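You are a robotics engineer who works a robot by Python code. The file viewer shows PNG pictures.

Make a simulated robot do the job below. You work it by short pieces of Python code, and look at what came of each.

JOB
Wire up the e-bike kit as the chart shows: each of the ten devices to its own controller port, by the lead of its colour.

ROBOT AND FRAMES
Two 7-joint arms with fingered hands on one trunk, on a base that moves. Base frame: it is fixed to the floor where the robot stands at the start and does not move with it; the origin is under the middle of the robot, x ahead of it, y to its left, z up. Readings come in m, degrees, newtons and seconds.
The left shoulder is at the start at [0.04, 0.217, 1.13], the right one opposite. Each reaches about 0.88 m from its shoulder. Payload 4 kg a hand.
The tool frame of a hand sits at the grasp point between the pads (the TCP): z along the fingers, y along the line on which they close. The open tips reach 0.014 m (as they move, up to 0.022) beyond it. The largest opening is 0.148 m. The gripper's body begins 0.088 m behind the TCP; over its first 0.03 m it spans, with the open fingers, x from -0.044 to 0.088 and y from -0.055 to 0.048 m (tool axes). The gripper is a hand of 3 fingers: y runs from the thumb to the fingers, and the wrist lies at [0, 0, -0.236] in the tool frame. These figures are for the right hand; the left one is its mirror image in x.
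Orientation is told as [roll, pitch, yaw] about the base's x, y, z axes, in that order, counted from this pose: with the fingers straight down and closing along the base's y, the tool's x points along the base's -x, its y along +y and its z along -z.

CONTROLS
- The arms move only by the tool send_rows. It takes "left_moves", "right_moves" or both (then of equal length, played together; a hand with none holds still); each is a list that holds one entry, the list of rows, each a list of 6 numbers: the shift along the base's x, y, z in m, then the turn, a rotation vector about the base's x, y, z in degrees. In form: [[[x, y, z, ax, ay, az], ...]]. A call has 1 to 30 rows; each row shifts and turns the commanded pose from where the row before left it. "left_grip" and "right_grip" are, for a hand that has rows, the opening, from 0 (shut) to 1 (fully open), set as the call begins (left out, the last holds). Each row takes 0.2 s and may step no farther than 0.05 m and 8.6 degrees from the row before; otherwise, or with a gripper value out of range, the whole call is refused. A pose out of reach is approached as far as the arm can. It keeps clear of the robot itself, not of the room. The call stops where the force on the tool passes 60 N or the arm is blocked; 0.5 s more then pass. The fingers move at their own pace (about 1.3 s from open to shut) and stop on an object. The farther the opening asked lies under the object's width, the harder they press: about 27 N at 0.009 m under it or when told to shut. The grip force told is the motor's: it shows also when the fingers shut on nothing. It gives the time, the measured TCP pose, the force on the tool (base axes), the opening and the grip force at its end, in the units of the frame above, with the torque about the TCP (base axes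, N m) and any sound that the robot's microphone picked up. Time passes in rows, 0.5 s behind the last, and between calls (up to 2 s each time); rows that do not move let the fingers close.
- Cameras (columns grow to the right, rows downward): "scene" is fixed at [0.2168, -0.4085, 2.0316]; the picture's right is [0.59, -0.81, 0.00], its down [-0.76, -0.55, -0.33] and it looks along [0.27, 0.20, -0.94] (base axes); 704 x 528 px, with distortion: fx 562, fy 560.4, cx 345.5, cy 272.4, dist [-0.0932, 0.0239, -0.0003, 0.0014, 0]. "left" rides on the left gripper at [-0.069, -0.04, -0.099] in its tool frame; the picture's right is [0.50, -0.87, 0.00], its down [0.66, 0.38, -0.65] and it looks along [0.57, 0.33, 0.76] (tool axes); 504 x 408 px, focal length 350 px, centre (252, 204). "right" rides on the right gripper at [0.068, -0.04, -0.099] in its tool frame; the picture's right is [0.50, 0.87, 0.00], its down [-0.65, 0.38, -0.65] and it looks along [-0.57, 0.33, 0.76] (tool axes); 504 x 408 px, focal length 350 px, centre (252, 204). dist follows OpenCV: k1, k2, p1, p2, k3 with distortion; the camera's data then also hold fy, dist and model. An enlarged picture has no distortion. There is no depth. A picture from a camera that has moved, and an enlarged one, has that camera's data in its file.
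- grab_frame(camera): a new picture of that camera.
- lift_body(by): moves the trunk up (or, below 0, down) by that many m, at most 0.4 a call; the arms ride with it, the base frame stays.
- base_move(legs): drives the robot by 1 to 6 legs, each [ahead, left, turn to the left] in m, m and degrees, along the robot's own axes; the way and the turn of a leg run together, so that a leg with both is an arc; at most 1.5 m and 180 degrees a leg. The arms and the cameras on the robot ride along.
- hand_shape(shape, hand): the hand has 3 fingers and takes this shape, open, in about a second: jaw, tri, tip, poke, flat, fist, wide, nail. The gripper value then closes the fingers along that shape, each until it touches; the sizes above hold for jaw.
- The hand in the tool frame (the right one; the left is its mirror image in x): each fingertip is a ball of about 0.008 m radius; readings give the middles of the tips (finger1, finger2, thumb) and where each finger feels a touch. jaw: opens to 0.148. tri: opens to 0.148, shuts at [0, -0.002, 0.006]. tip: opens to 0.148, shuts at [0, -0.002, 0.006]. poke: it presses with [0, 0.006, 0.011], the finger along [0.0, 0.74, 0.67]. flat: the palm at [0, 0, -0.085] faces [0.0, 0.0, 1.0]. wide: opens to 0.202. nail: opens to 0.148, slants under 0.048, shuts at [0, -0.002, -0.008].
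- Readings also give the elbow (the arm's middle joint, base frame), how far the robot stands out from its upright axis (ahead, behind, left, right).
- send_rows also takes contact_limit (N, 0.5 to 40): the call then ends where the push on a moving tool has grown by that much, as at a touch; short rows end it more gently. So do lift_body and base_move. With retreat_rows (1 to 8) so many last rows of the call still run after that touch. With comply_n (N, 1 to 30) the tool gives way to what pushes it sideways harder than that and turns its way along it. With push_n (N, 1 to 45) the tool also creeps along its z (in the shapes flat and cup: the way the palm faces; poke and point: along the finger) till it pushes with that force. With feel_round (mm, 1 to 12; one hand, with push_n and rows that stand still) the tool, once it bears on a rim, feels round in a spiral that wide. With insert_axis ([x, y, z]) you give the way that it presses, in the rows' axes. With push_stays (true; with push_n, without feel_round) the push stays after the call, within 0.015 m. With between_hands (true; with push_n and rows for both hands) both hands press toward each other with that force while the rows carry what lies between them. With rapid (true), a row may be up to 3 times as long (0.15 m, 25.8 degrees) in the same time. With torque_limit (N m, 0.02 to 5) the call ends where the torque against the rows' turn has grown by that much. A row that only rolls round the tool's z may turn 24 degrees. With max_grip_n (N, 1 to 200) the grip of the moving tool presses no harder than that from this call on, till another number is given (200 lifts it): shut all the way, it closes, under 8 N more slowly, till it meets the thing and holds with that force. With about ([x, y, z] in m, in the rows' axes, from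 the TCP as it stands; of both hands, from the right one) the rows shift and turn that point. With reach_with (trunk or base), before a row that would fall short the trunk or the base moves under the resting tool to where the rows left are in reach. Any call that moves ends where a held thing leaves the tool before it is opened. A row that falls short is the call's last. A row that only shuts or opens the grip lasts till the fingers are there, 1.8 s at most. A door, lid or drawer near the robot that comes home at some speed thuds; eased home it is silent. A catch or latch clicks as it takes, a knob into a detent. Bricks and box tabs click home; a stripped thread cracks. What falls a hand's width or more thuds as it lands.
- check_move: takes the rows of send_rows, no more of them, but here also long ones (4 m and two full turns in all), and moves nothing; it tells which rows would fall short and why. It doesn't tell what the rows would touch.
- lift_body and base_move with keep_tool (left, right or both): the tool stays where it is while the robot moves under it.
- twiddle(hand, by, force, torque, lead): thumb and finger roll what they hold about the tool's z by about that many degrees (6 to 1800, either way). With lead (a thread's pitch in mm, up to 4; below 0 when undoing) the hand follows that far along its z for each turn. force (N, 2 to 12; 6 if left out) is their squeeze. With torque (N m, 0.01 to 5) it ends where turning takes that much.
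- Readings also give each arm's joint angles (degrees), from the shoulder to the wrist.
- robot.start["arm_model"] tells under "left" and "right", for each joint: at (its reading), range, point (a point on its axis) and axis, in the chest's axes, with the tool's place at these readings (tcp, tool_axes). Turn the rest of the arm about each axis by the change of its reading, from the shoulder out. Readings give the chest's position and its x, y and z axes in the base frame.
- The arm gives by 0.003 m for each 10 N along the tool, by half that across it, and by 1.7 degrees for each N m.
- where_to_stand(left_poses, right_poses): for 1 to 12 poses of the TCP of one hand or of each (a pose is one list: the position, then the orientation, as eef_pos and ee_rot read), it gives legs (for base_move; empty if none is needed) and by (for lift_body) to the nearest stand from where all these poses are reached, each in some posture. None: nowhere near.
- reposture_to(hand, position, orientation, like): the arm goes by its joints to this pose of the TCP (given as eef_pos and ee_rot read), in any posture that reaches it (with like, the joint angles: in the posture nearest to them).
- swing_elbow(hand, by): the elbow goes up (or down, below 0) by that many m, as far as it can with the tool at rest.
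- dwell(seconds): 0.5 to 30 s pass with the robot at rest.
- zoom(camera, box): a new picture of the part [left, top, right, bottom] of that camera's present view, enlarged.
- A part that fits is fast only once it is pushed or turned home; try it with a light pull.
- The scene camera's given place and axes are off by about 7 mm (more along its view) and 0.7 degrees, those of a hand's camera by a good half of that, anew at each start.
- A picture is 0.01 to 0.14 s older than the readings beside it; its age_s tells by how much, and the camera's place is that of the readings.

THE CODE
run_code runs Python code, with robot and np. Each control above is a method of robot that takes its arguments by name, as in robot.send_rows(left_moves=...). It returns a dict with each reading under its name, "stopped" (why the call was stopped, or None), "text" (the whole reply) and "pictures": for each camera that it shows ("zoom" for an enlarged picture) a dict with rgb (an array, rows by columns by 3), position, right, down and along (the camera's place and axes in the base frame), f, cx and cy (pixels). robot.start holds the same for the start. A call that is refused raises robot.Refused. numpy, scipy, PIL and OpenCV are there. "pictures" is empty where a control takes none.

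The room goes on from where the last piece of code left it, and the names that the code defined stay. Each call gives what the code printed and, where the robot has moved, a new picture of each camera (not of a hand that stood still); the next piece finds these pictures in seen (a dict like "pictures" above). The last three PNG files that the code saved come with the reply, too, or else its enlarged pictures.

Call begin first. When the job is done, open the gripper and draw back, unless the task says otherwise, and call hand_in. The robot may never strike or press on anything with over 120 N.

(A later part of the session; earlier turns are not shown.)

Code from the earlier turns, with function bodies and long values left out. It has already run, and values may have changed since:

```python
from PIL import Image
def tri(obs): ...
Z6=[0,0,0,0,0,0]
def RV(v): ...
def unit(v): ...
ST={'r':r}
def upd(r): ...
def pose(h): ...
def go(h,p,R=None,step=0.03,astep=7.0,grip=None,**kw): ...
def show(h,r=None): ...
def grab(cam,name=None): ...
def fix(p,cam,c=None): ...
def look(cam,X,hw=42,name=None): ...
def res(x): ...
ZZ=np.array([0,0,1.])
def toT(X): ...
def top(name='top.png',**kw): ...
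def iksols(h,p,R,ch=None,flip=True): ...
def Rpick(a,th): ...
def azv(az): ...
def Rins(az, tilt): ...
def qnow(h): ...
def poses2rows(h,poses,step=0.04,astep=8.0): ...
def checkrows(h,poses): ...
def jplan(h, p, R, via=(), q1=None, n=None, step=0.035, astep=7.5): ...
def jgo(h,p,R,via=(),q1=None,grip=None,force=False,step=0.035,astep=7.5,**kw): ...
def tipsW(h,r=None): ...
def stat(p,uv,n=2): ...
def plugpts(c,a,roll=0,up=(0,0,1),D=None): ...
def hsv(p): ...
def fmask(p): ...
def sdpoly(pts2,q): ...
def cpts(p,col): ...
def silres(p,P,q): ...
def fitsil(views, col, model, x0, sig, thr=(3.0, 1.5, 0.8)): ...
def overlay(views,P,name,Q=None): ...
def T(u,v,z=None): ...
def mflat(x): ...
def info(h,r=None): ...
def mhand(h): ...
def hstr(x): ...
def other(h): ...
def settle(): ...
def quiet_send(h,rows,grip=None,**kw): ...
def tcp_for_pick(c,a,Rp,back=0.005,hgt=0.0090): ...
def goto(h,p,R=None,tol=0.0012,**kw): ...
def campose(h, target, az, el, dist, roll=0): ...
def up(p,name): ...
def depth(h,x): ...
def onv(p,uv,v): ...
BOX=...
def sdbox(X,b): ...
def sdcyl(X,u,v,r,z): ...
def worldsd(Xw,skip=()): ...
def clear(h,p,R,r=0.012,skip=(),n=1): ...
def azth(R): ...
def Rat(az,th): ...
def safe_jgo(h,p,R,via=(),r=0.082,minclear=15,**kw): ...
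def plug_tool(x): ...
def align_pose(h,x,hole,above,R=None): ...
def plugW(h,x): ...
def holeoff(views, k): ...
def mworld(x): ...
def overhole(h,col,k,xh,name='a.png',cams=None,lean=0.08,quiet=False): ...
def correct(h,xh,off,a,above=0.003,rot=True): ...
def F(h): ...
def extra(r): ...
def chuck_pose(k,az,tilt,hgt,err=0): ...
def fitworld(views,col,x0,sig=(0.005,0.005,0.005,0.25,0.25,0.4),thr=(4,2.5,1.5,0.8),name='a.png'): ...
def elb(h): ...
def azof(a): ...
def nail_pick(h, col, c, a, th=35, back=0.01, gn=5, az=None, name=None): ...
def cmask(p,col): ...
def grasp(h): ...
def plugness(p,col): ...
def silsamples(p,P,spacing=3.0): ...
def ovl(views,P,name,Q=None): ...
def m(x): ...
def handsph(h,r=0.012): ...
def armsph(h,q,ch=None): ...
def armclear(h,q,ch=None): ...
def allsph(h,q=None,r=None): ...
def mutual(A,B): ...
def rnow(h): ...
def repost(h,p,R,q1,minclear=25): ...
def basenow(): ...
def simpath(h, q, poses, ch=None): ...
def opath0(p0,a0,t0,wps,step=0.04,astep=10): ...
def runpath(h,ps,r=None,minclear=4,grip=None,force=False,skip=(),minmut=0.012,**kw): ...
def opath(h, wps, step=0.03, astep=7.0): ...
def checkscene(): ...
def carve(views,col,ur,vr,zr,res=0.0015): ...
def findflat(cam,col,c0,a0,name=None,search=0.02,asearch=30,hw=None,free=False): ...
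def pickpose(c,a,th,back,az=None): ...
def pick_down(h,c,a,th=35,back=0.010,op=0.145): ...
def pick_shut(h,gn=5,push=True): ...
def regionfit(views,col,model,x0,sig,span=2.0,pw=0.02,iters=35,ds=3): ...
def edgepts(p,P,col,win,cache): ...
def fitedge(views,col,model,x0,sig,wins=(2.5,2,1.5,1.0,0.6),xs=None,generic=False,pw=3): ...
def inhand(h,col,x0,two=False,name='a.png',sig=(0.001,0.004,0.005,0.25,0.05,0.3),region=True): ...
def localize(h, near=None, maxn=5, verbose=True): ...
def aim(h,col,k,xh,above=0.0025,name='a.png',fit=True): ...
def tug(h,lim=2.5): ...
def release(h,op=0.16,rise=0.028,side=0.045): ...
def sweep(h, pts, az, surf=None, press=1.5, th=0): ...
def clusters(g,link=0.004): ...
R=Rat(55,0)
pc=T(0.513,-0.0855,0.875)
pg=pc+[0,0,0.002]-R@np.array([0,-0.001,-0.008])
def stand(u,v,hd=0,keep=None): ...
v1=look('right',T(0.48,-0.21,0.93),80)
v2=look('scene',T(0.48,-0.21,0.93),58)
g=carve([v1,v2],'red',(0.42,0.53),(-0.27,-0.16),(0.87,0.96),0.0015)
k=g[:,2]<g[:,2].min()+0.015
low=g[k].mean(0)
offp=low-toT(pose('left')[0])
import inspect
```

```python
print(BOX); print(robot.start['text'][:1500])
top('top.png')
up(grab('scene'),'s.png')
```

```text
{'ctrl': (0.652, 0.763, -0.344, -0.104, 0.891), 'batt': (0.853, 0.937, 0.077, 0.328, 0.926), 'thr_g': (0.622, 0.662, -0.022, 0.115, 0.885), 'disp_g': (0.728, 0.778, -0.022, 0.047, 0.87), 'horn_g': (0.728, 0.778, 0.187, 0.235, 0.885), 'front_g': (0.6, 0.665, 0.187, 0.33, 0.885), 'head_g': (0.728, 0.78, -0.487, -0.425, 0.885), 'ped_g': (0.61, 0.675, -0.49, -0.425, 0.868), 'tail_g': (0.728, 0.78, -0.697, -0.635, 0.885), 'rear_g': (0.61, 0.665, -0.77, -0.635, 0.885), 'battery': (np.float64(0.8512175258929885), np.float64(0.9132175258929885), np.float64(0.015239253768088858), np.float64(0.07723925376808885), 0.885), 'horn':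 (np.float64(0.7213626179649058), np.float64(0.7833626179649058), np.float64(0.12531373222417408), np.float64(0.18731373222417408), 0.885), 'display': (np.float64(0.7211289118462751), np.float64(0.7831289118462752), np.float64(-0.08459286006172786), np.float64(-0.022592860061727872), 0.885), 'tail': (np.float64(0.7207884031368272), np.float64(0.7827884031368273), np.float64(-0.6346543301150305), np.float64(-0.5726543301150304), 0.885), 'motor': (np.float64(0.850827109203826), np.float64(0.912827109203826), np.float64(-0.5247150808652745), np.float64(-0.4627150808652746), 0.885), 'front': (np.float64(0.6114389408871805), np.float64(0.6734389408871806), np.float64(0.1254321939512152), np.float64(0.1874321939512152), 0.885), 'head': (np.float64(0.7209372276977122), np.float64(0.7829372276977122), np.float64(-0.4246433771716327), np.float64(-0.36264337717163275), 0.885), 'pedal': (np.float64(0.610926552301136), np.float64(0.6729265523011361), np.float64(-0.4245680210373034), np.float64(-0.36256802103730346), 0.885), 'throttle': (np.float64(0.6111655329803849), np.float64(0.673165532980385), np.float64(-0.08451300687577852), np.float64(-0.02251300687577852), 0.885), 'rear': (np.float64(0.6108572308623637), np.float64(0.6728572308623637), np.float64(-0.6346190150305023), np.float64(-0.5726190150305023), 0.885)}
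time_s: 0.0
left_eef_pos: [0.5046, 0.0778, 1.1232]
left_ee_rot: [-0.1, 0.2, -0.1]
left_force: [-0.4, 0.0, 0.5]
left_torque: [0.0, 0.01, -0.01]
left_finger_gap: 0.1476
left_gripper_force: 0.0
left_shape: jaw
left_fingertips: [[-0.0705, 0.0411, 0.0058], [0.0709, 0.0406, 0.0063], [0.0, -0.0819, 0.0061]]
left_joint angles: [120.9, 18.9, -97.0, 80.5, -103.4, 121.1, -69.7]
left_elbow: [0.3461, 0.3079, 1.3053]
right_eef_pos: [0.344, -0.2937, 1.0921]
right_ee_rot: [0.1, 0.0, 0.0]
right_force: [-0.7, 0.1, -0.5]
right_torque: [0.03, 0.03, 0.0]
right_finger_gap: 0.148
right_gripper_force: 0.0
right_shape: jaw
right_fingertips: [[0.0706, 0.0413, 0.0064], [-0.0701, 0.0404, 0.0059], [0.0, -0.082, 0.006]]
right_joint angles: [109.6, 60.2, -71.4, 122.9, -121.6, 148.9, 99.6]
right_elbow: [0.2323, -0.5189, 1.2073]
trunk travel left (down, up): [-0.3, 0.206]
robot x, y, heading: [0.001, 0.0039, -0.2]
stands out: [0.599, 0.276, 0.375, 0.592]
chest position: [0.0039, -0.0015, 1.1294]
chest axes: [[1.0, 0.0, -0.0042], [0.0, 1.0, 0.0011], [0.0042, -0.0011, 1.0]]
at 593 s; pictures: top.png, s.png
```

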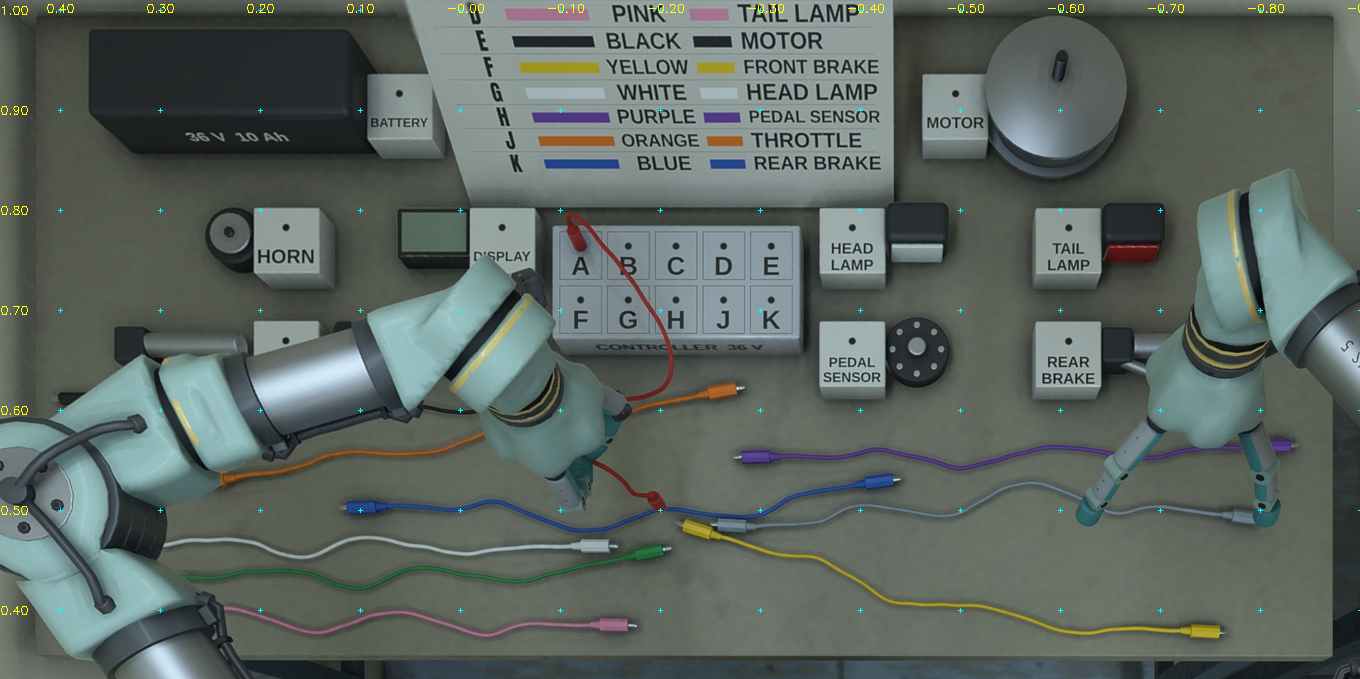

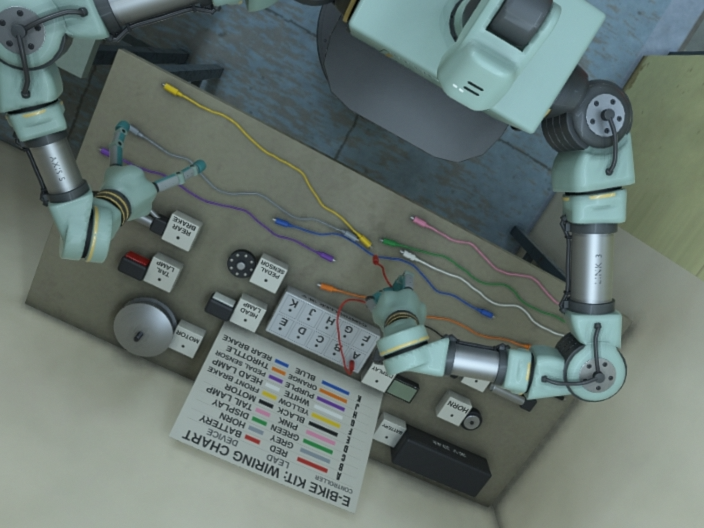

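```python
h='left'
print(toT(pose(h)[0]),azth(pose(h)[1]))
ok=runpath(h,opath(h,[(T(0.55,-0.18,1.02),-15,0)],step=0.015,astep=5))
settle()
pr=fix(grab('right'),'right'); 
zs=look('scene',T(0.55,-0.22,0.93),70); up(zs,'a.png')
up(grab('left'),'b.png'); up(pr,'c.png')
```

```text
[ 0.4931 -0.1692  1.0293] (np.float64(-55.10000000000002), np.float64(-0.30000411230698))
at 597 s; pictures: scene, left, a.png, b.png, c.png
```

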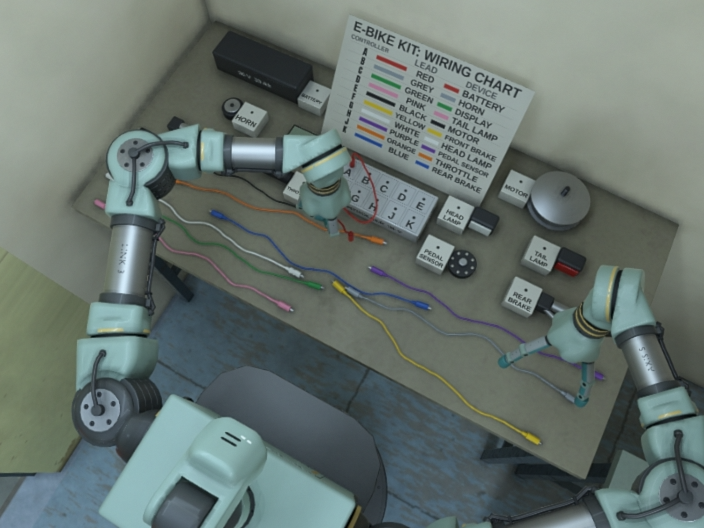

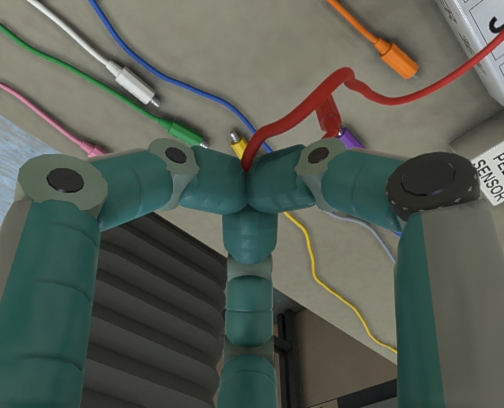

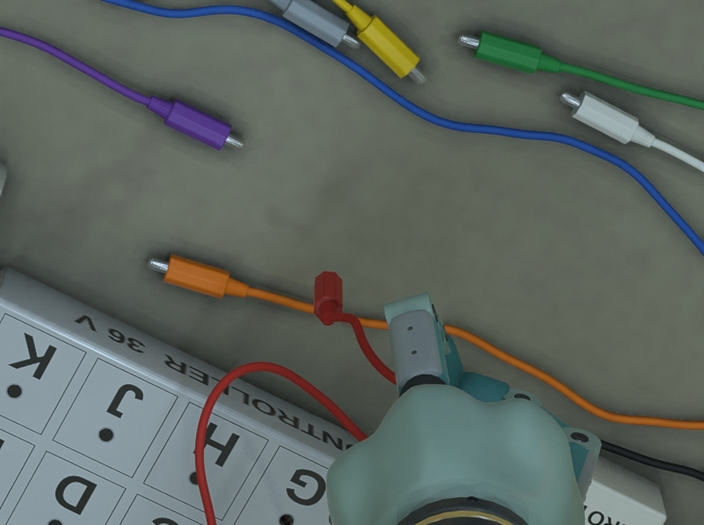

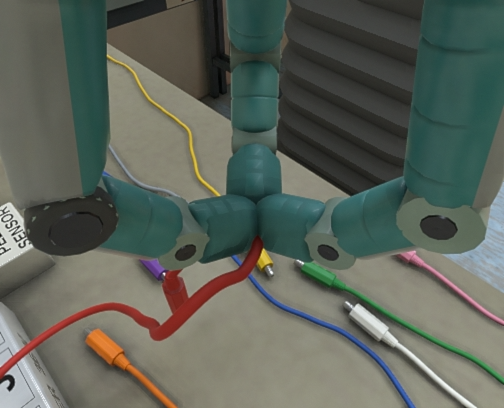

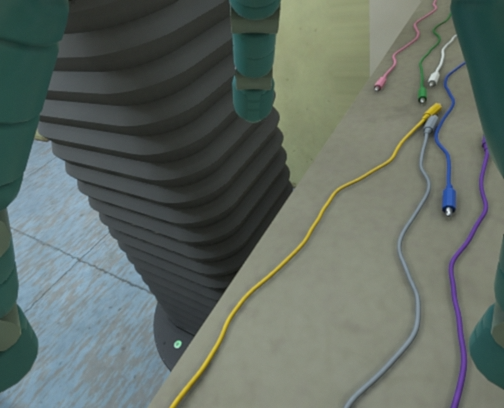

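```python
pl=fix(grab('left'),'left')
X=tri([(zs,(704-328,528-312)),(pl,(328,110))])
print(X)
X=X[0] if isinstance(X,tuple) else X
print(toT(X), toT(X-pose('left')[0]))
```

```text
(array([ 0.5966, -0.1365,  0.9353]), [0.0012, 0.0012])
[ 0.5718 -0.2182  0.9353] [ 0.0222 -0.0392 -0.0857]
at 597 s; pictures: none, as the robot has not moved
```

```python
wp=[(T(0.528,-0.19,0.985),-15,0),(T(0.532,-0.165,0.965),-15,0),(T(0.538,-0.135,0.947),-12,0),(T(0.543,-0.108,0.92),-10,0),(T(0.545,-0.09,0.89),-8,0),(T(0.545,-0.082,0.872),-8,0)]
ok=runpath(h,opath(h,wp,step=0.008,astep=5))
zs=look('scene',T(0.55,-0.17,0.86),80); up(zs,'a.png'); print(ok,F(h))
```

```text
True [0.3209 0.0559 0.14  ]
at 604 s; pictures: scene, left, a.png
```

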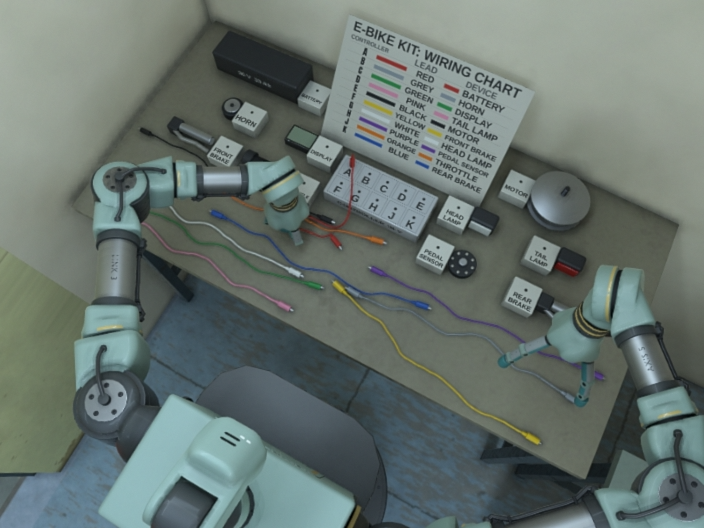

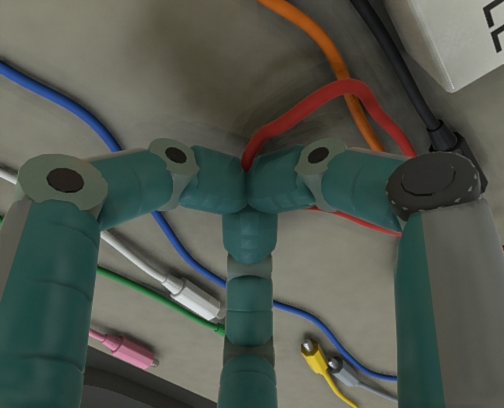

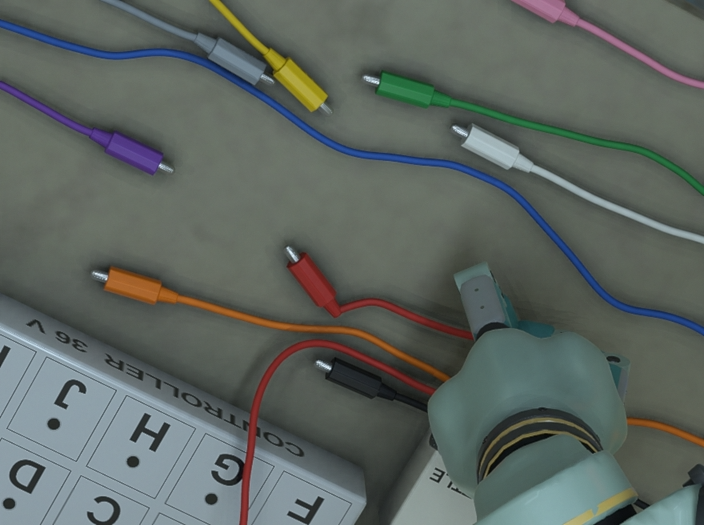

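```python
ok=runpath(h,opath(h,[(T(0.54,-0.066,0.872),-8,0)],step=0.004,astep=5))
quiet_send(h,[Z6]*3,grip=0.2)
quiet_send(h,[[0,0,0.008,0,0,0]]*3)
quiet_send(h,[Z6]*4,grip=0.55)
quiet_send(h,[[0,0,0.008,0,0,0]]*3); settle()
Image.fromarray(grab('left')['rgb']).save('b.png')
zs=look('scene',T(0.55,-0.17,0.86),80,'a.png')
```

```text
at 612 s; pictures: scene, left, b.png, a.png
```

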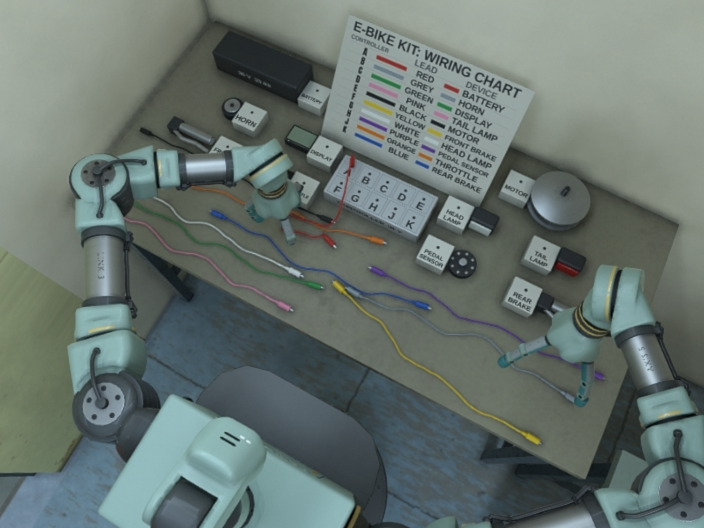

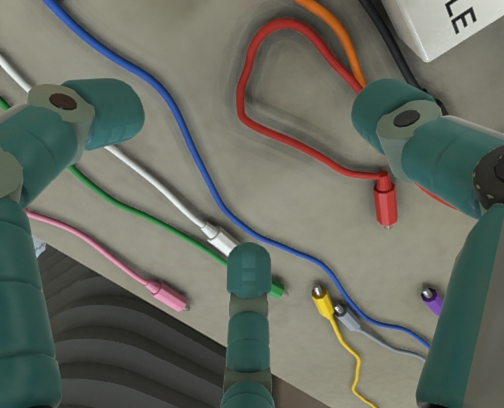

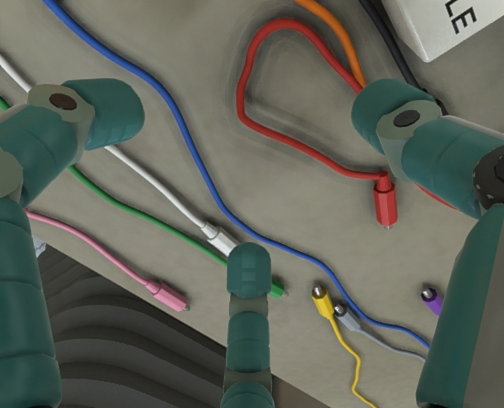

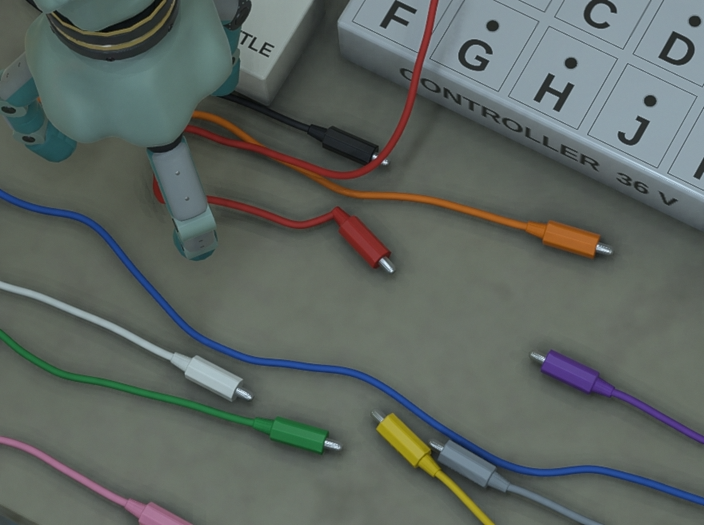

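```python
ok=runpath('left',opath('left',[(T(0.54,-0.066,0.98),-8,0),(T(0.50,0.02,1.03),-90,25)]))
print(ok)
r=upd(robot.hand_shape(shape='tri',hand='left')); grasp('left')
quiet_send('left',[Z6]*6,grip=0.3); grasp('left')
c,a,sc,e,n=findflat('scene','red',T(0.56,-0.185),azv(-110),'a.png')
quiet_send('right',[Z6]*6,grip=0.28); grasp('right')
az=azof(a); pg,R=pickpose(c,a,0,-0.0095)
ps=opath('right',[(T(0.50,-0.45,1.05),-50,0),(pg+[0,0,0.10],az,0),(pg+[0,0,0.025],az,0)])
print(simpath('right',qnow('right'),ps), checkrows('right',ps))
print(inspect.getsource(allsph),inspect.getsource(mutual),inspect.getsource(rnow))
```

```text
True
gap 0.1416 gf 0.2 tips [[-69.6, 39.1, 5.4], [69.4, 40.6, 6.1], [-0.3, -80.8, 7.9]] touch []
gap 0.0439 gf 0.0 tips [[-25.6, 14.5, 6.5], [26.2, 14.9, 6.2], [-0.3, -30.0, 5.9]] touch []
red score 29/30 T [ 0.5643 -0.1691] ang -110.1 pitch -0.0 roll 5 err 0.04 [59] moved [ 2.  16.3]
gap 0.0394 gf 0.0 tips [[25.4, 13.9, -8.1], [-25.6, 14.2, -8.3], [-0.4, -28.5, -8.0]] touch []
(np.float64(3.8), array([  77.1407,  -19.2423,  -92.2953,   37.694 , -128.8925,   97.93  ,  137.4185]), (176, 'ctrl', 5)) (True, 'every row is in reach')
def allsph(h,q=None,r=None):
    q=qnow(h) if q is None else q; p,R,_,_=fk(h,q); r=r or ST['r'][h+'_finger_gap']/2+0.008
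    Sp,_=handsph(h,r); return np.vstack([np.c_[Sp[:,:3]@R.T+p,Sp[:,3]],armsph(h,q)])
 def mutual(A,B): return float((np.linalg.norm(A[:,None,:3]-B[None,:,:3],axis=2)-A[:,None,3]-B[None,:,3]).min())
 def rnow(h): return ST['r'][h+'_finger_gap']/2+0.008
at 624 s; pictures: scene, right, left, a.png
```

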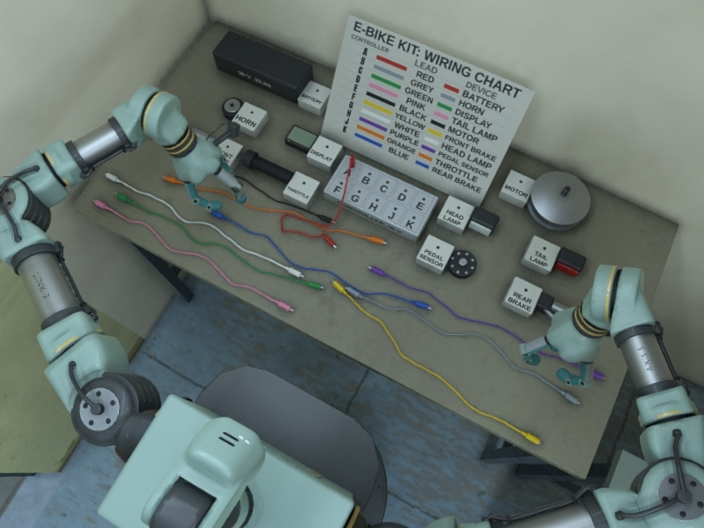

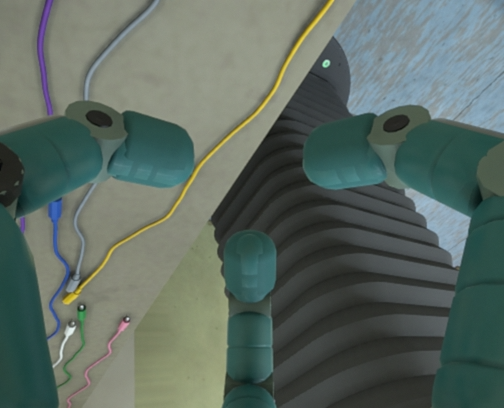

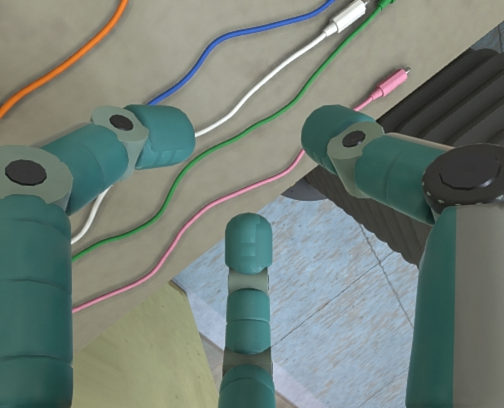

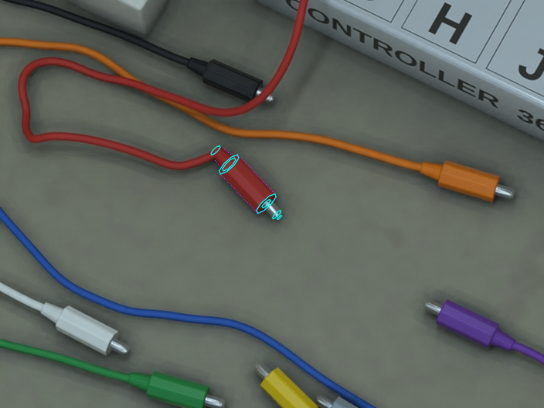

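```python
print(elb('left'),elb('right'))
stand(0.075,-0.30,0)
ps=opath('right',[(T(0.52,-0.45,1.05),-50,0),(pg+[0,0,0.10],az,0),(pg+[0,0,0.025],az,0)])
print(simpath('right',qnow('right'),ps))
ok=runpath('right',ps); print(ok, elb('left'),elb('right'))
if ok: c,a,sc,e,n=findflat('right','red',c,a,'a.png',search=0.008,asearch=12)
```

```text
[0.23   0.2143 1.2566] [ 0.297  -0.8074  1.3261]
base [ 0.071 -0.304 -0.5  ]
(np.float64(14.3), array([  74.2376,   -7.4041,  -89.3861,   67.6421, -138.3513,  104.5089,  152.0232]), (176, 'ctrl', 5))
True [0.2844 0.2402 1.2539] [ 0.4681 -0.4462  1.1725]
red score 28/30 T [ 0.5652 -0.1679] ang -110.4 pitch 0.0 roll -8 err 0.06 [126] moved [0.7 1.3]
at 633 s; pictures: scene, right, left, a.png
```

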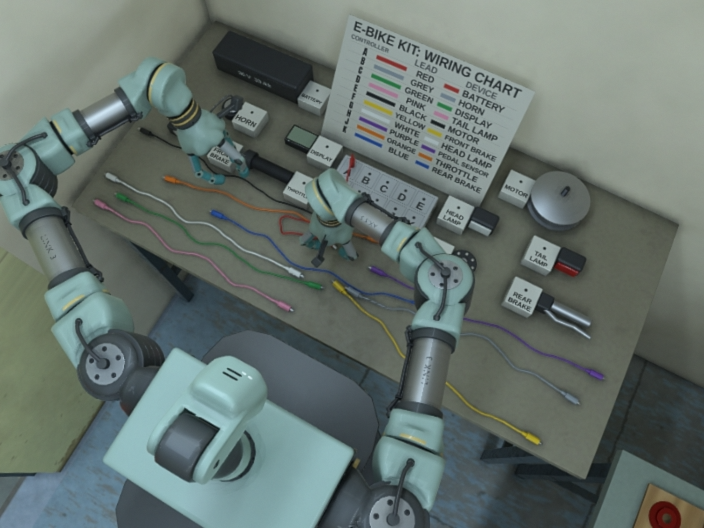

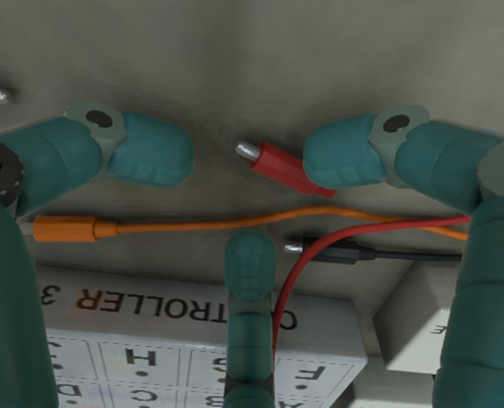

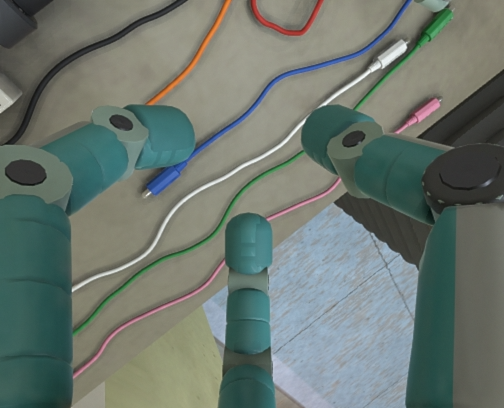

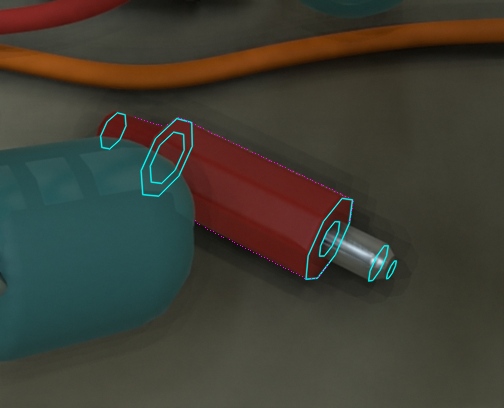

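```python
h='right'
pick_down(h,c,a,0,-0.0095,0.19)
pick_shut(h,5)
Image.fromarray(grab(h)['rgb']).save('b.png')
r=quiet_send(h,[[0,0,0.004,0,0,0]]*5); settle(); print(extra(r)); grasp(h)
x1=inhand(h,'red',[0,0.0165,-0.005,0,0,0],region=False)
```

```text
down False tips z [7.1 6.5 7.7] xy off [ 1.3 -0. ] None
shut [] tips z [6.8 7.1 8.3]
gap 0.0112 gf 5.1 tips [[11.9, 5.5, -7.6], [-12.2, 6.6, -7.9], [-0.2, -12.7, -9.1]] touch [[5.5, 6.6, -7.2], [-7.5, 6.7, -8.5], [-0.9, -7.0, -6.6]]
[]
gap 0.0112 gf 4.9 tips [[11.9, 5.5, -7.6], [-12.2, 6.6, -7.9], [-0.2, -12.7, -9.1]] touch [[6.5, 6.1, -7.6], [-7.5, 5.5, -8.4], [-1.0, -6.4, -7.5]]
c(mm) [ 0.5 15.9 -6.9] th -0.1 side -1.8 roll -11 err 0.07 [70] good 95
at 642 s; pictures: scene, right, b.png, a.png
```

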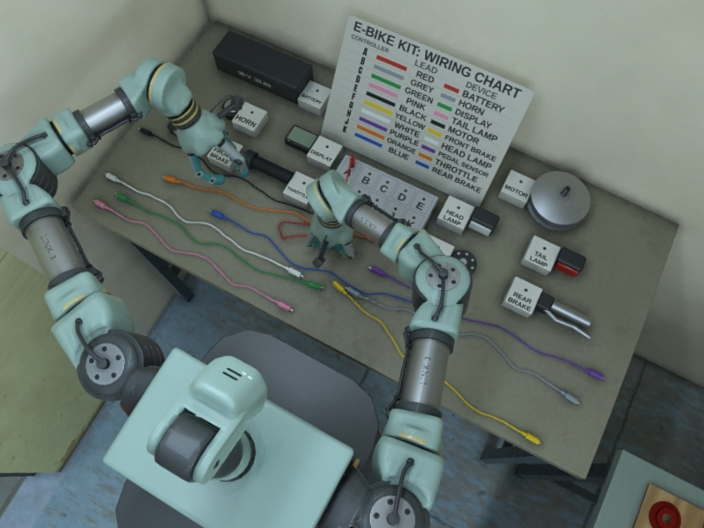

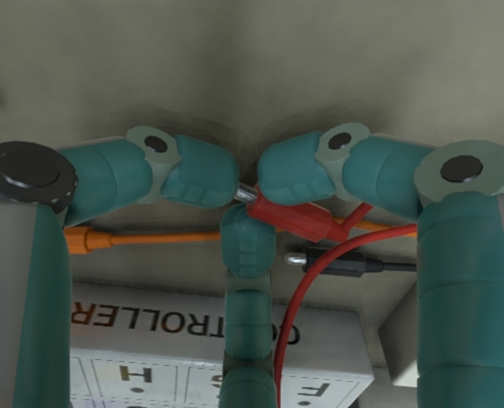

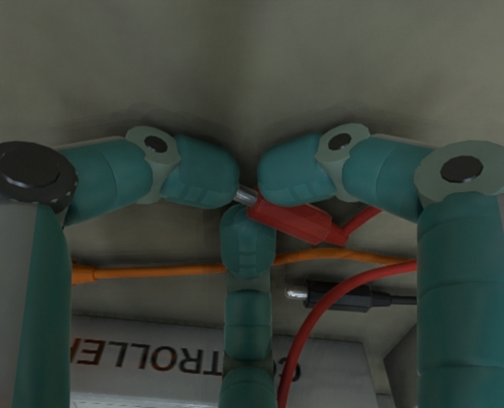

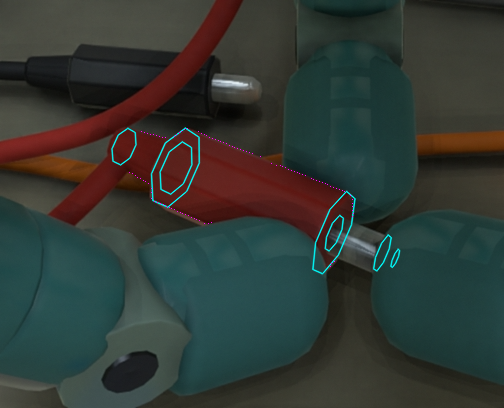

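```python
def chuckpose(c,a,th=80,s0=-0.009,zt=0.006,spin=0):
    # hand whose three tips stand round the plug's axis at axial s0; thumb on the upper side (turned by spin)
    a=unit(a); upv=unit(ZZ-a*(ZZ@a)); upv=RV(a*spin)@upv; t=np.radians(th)
    z=a*np.sin(t)-upv*np.cos(t); y=-a*np.cos(t)-upv*np.sin(t); R=np.c_[np.cross(y,z),y,z]
    return c+a*s0-R@np.array([0,0,zt]),R
def hs(h,p,R,r):
    Sp,nm=handsph(h,r); return np.c_[Sp[:,:3]@R.T+p,Sp[:,3]],nm
def hmut(A,B):
    D=np.linalg.norm(A[0][:,None,:3]-B[0][None,:,:3],axis=2)-A[0][:,None,3]-B[0][None,:,3]
    idx=np.dstack(np.unravel_index(np.argsort(D.ravel())[:3],D.shape))[0]
    return [(round(D[i,j]*1000,1),A[1][i],B[1][j]) for i,j in idx]
p1=T(0.52,-0.22,0.96);R1=Rat(-90,-40); ct,at=plug_tool(x1); cw,aw=p1+R1@ct,R1@at
for th in (65,75,85,90):
  for s0 in (-0.007,-0.010):
    p2,R2=chuckpose(cw,aw,th,s0)
    print(th,s0,np.round(azth(R2),1),hmut(hs('right',p1,R1,0.0135),hs('left',p2,R2,0.014)),hmut(hs('right',p1,R1,0.0135),hs('left',p2,R2,0.022))[0],hmut(hs('right',p1,R1,0.02),hs('left',p2,R2,0.014))[0])
ps=opath('right',[(pose('right')[0]+[0,0,0.03],az,0),(p1,-90,-40)],step=0.015,astep=4)
print(simpath('right',qnow('right'),ps))
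p2,R2=chuckpose(cw,aw,80,-0.009)
print(simpath('left',qnow('left'),opath('left',[(p2-R2[:,2]*0.06,*azth(R2)),(p2,*azth(R2))])))
```

```text
65 -0.007 [-87.6  25.1] [(np.float64(1.1), 'f1_0.5', 'f1_0'), (np.float64(2.0), 'f1_0', 'th_0'), (np.float64(2.3), 'f2_0', 'th_0')] (np.float64(2.4), 'f1_0.5', 'f1_0') (np.float64(0.2), 'f1_0', 'f1_0')
65 -0.01 [-87.6  25.1] [(np.float64(3.2), 'f1_0.5', 'f1_0'), (np.float64(3.7), 'f1_0', 'th_0'), (np.float64(4.0), 'f2_0', 'th_0')] (np.float64(4.6), 'f1_0.5', 'f1_0') (np.float64(2.9), 'f1_0', 'f1_0')
75 -0.007 [-87.6  35.1] [(np.float64(0.6), 'f1_0.5', 'f1_0'), (np.float64(1.9), 'f1_0', 'f1_0'), (np.float64(2.4), 'f2_0.5', 'f2_0')] (np.float64(1.7), 'f1_0.5', 'f1_0') (np.float64(-0.6), 'f1_0', 'f1_0')
75 -0.01 [-87.6  35.1] [(np.float64(2.5), 'f1_0.5', 'f1_0'), (np.float64(4.4), 'f2_0.5', 'f2_0'), (np.float64(4.7), 'f1_0', 'f1_0')] (np.float64(3.7), 'f1_0.5', 'f1_0') (np.float64(2.0), 'f1_0', 'f1_0')
85 -0.007 [-87.6  45.1] [(np.float64(-0.0), 'f1_0.5', 'f1_0'), (np.float64(0.8), 'f1_0', 'f1_0'), (np.float64(1.8), 'f2_0', 'f2_0')] (np.float64(0.8), 'f1_0.5', 'f1_0') (np.float64(-1.5), 'f1_0', 'f1_0')
85 -0.01 [-87.6  45.1] [(np.float64(1.8), 'f1_0.5', 'f1_0'), (np.float64(3.6), 'f1_0', 'f1_0'), (np.float64(3.7), 'f2_0.5', 'f2_0')] (np.float64(2.7), 'f1_0.5', 'f1_0') (np.float64(1.1), 'f1_0', 'f1_0')
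90 -0.007 [-87.6  50.1] [(np.float64(-0.3), 'f1_0.5', 'f1_0'), (np.float64(0.3), 'f1_0', 'f1_0'), (np.float64(1.2), 'f2_0', 'f2_0')] (np.float64(0.4), 'f1_0.5', 'f1_0') (np.float64(-2.0), 'f1_0', 'f1_0')
90 -0.01 [-87.6  50.1] [(np.float64(1.5), 'f1_0.5', 'f1_0'), (np.float64(3.0), 'f1_0', 'f1_0'), (np.float64(3.3), 'f2_0.5', 'f2_0')] (np.float64(2.1), 'f1_0.5', 'f1_0') (np.float64(0.5), 'f1_0', 'f1_0')
(np.float64(15.7), array([  71.6419,   23.9765,  -82.8307,  105.7254, -115.3128,   63.9062,  149.7925]), (168, 'table', 2))
(np.float64(25.5), array([ 102.4264,   48.1653, -120.8795,  115.16  ,  -74.2328,   37.2053,  -49.9854]), (114, 'lwall', 2))
at 642 s; pictures: none, as the robot has not moved
```

```python
ok=runpath('right',ps); print(ok); grasp('right')
x1=inhand('right','red',x1,region=False,name='b.png')
cw,aw=mhand('right')(x1)[:2]
p2,R2=chuckpose(cw,aw,78,-0.0095)
ps2=opath('left',[(p2-aw*0.08,*azth(R2)),(p2-aw*0.025,*azth(R2))],step=0.02)
ok=runpath('left',ps2,grip=0.22,r=0.03); print(ok)
z=look('left',cw,80); ovl([z],plugpts(*mhand('right')(x1)),'a.png')
```

```text
True
gap 0.0111 gf 5.3 tips [[11.9, 5.5, -7.6], [-12.0, 6.9, -8.1], [-0.2, -12.7, -9.1]] touch [[6.3, 5.6, -7.4], [-7.5, 5.9, -7.7], [-0.6, -7.7, -6.7]]
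c(mm) [ 0.1 16.3 -5.9] th 0.1 side -2.7 roll 5 err 0.1 [57] good 81
True
at 650 s; pictures: scene, right, left, b.png, a.png
```

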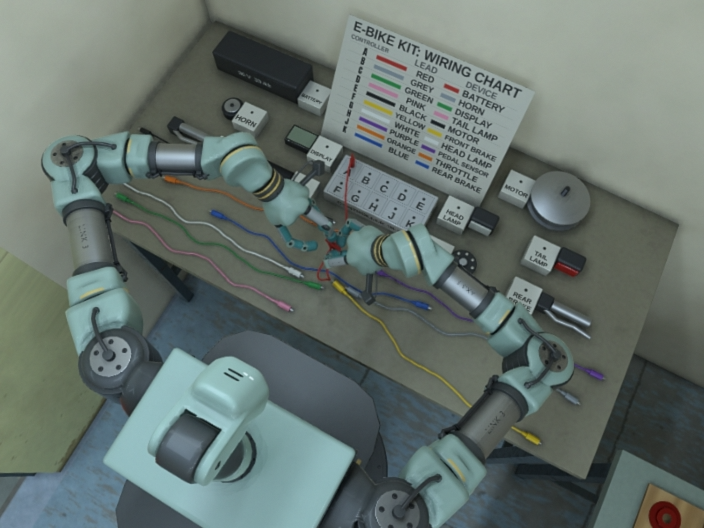

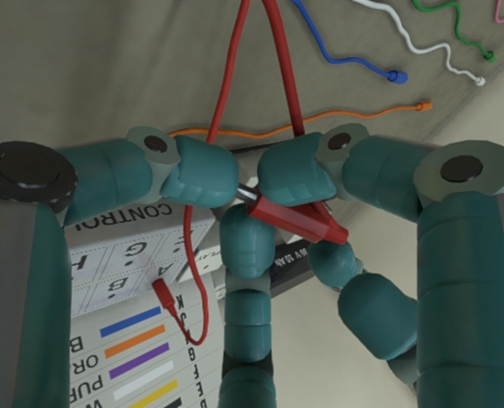

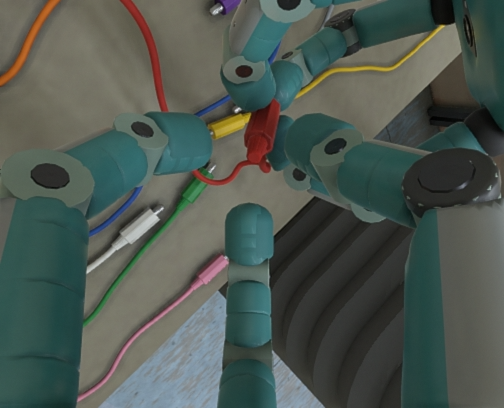

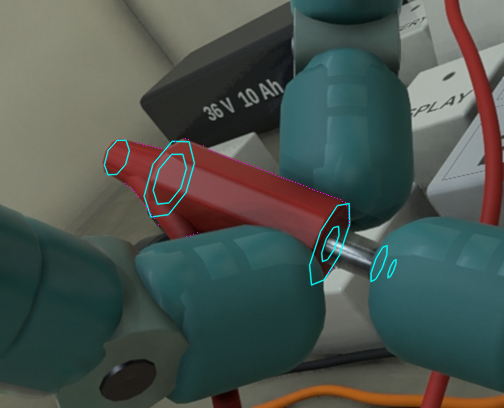

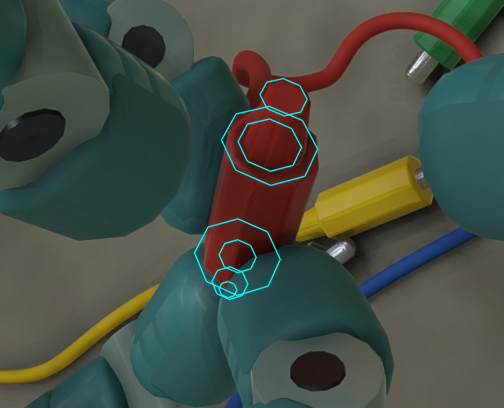

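```python
def seen_by(h,col,c,a,ro,name='a.png',hw=80,extra_views=()):
    z=look(h,c,hw); s=unit(np.cross(ZZ,a)); t=np.cross(a,s)
    def m(x): return c+x[:3],unit(a+s*x[3]+t*x[4]),ro+np.degrees(x[5]),(0,0,1),None
    sig=(0.0018,0.0018,0.0018,0.05,0.05,0.3)
    x,e,n,Q=fitedge([z],col,m,np.zeros(6),sig,(2.0,1.5,1.0,0.6))
    print('seen by',h,'shift (axial,side,up)',np.round([x[:3]@a*1000,x[:3]@s*1000,x[:3]@t*1000],1),'turn',np.degrees(x[3:5]).round(1),'err %.2f'%e,n,'good',ST['good'])
    if name: ovl([z],plugpts(*m(x)),name,Q)
    return m(x)[:3]
c2,a2,ro2=seen_by('left','red',cw,aw,np.degrees(x1[5]))
p2,R2=chuckpose(c2,a2,78,-0.0095)
print(checkrows('left',[(p2-a2*0.01,R2),(p2,R2)]))
```

```text
seen by left shift (axial,side,up) [-0.4  0.3 -0.6] turn [ 0.2 -1.1] err 0.12 [42] good 78
(True, 'every row is in reach')
at 650 s; pictures: scene, a.png
```

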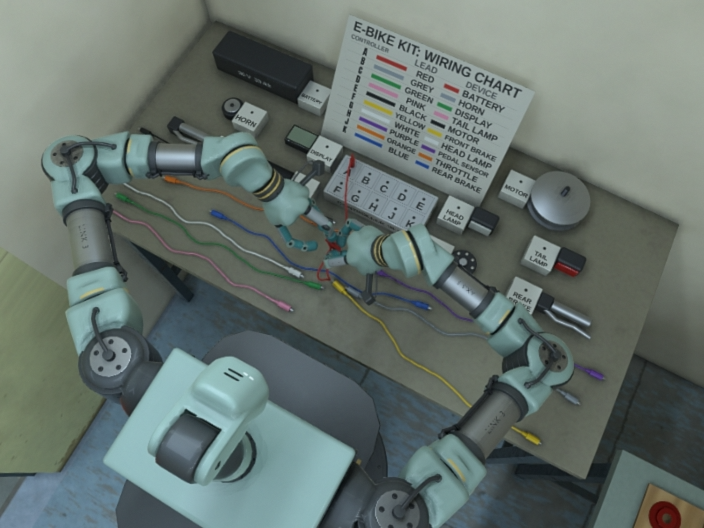

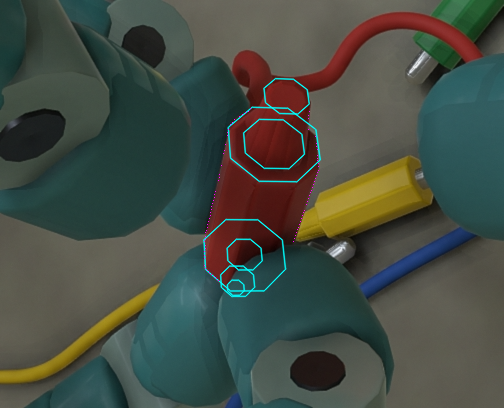

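```python
r=go('left',p2,R2,step=0.004,contact_limit=2.5); settle(); print(extra(r),(pose('left')[0]-p2).round(4),F('left'),F('right')); grasp('right'); grasp('left')
look('left',c2,100,'a.png'); look('right',c2,100,'b.png');
```

```text
[] [-0.0014 -0.0011  0.0002] [-0.2179  0.0306  0.35  ] [-0.1272 -0.0427  0.02  ]
gap 0.0111 gf 4.5 tips [[11.3, 5.4, -8.3], [-12.5, 6.5, -8.1], [-0.4, -13.3, -7.6]] touch [[6.2, 6.7, -6.7], [-6.7, 5.6, -8.1], [-1.2, -6.3, -7.1]]
gap 0.0314 gf 0.1 tips [[-20.4, 12.2, 6.4], [20.7, 12.5, 5.8], [-0.2, -23.9, 6.2]] touch []
at 653 s; pictures: scene, left, a.png, b.png
```

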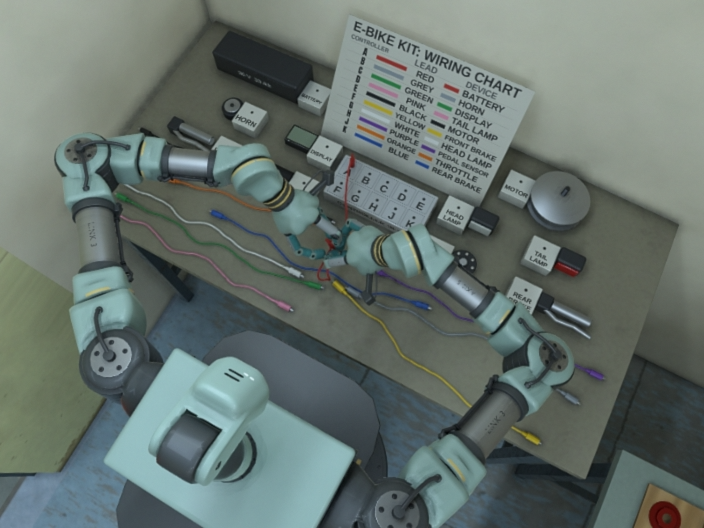

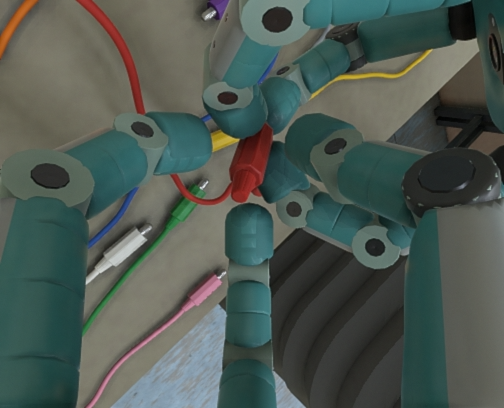

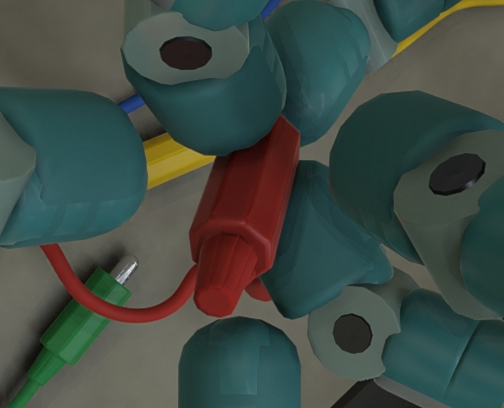

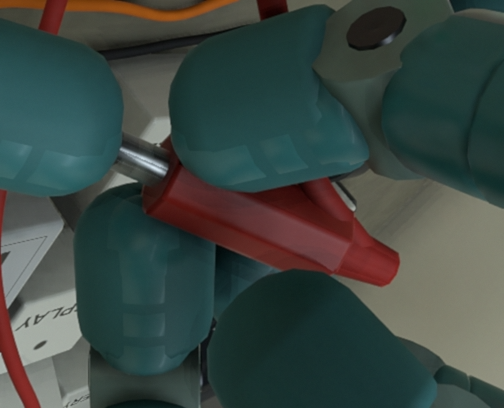

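```python
go('left',pose('left')[0]-a2*0.05,step=0.01); settle()
ps=opath('right',[(T(0.50,-0.30,0.945),-95,-25),(T(0.48,-0.40,0.94),-100,-25)],step=0.012,astep=4)
print(simpath('right',qnow('right'),ps))
ok=runpath('right',ps); print(ok,F('right')); grasp('right')
x1=inhand('right','red',x1,region=False,name='b.png')
look('scene',T(0.55,-0.3,0.9),90,'a.png');
```

```text
(np.float64(19.4), array([  65.3126,   45.1701,  -74.7484,  124.6181, -128.7213,   85.9706,  150.3179]), (177, 'table', 2))
True [0.0133 0.3819 0.09  ]
gap 0.0111 gf 5.4 tips [[10.9, 6.3, -7.4], [-12.5, 6.5, -8.1], [-0.4, -13.3, -7.6]] touch [[6.1, 6.4, -7.1], [-6.8, 5.3, -7.5], [-1.3, -8.0, -6.6]]
c(mm) [-1. 16. -7.] th 4.0 side -2.7 roll 1 err 0.2 [57] good 66
at 661 s; pictures: scene, right, left, b.png, a.png
```

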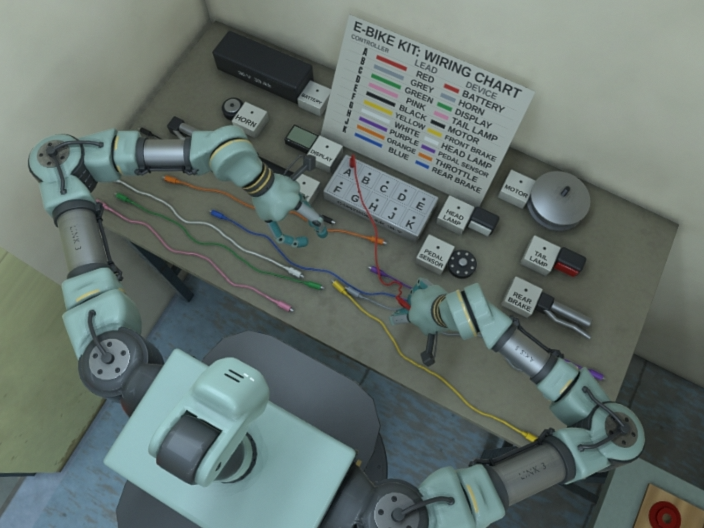

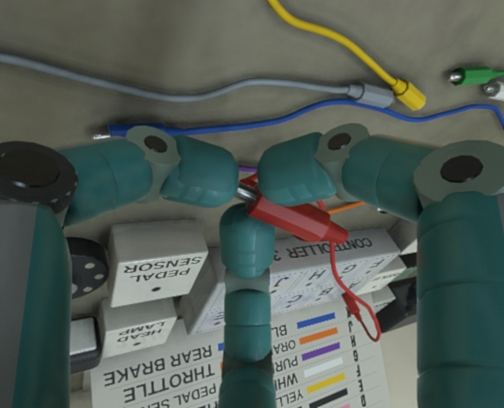

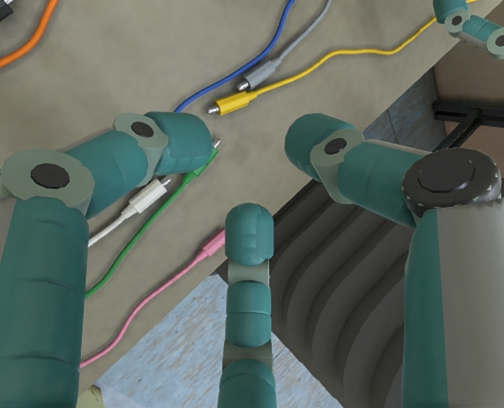

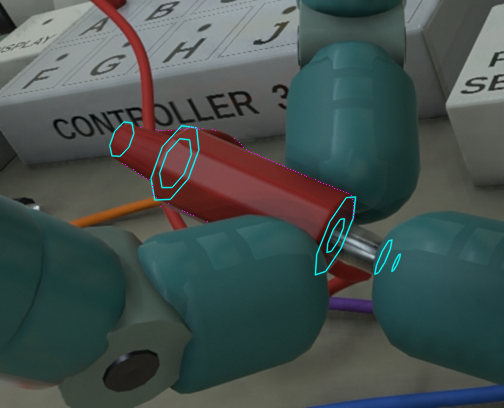

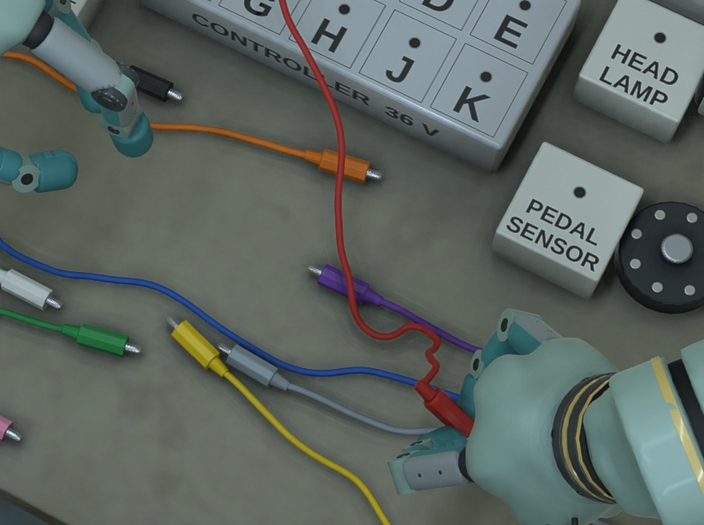

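```python
ok=runpath('right',opath('right',[(T(0.455,-0.455,0.945),-110,-22)],step=0.006,astep=3),contact_limit=1.5); print(ok,F('right'),toT(pose('right')[0])); settle()
look('right',pose('right')[0],130,'b.png')
look('scene',T(0.58,-0.3,0.9),100,'a.png');
```

```text
True [ 0.0196  0.0679 -0.41  ] [ 0.4519 -0.4535  0.9467]
at 665 s; pictures: scene, right, b.png, a.png
```

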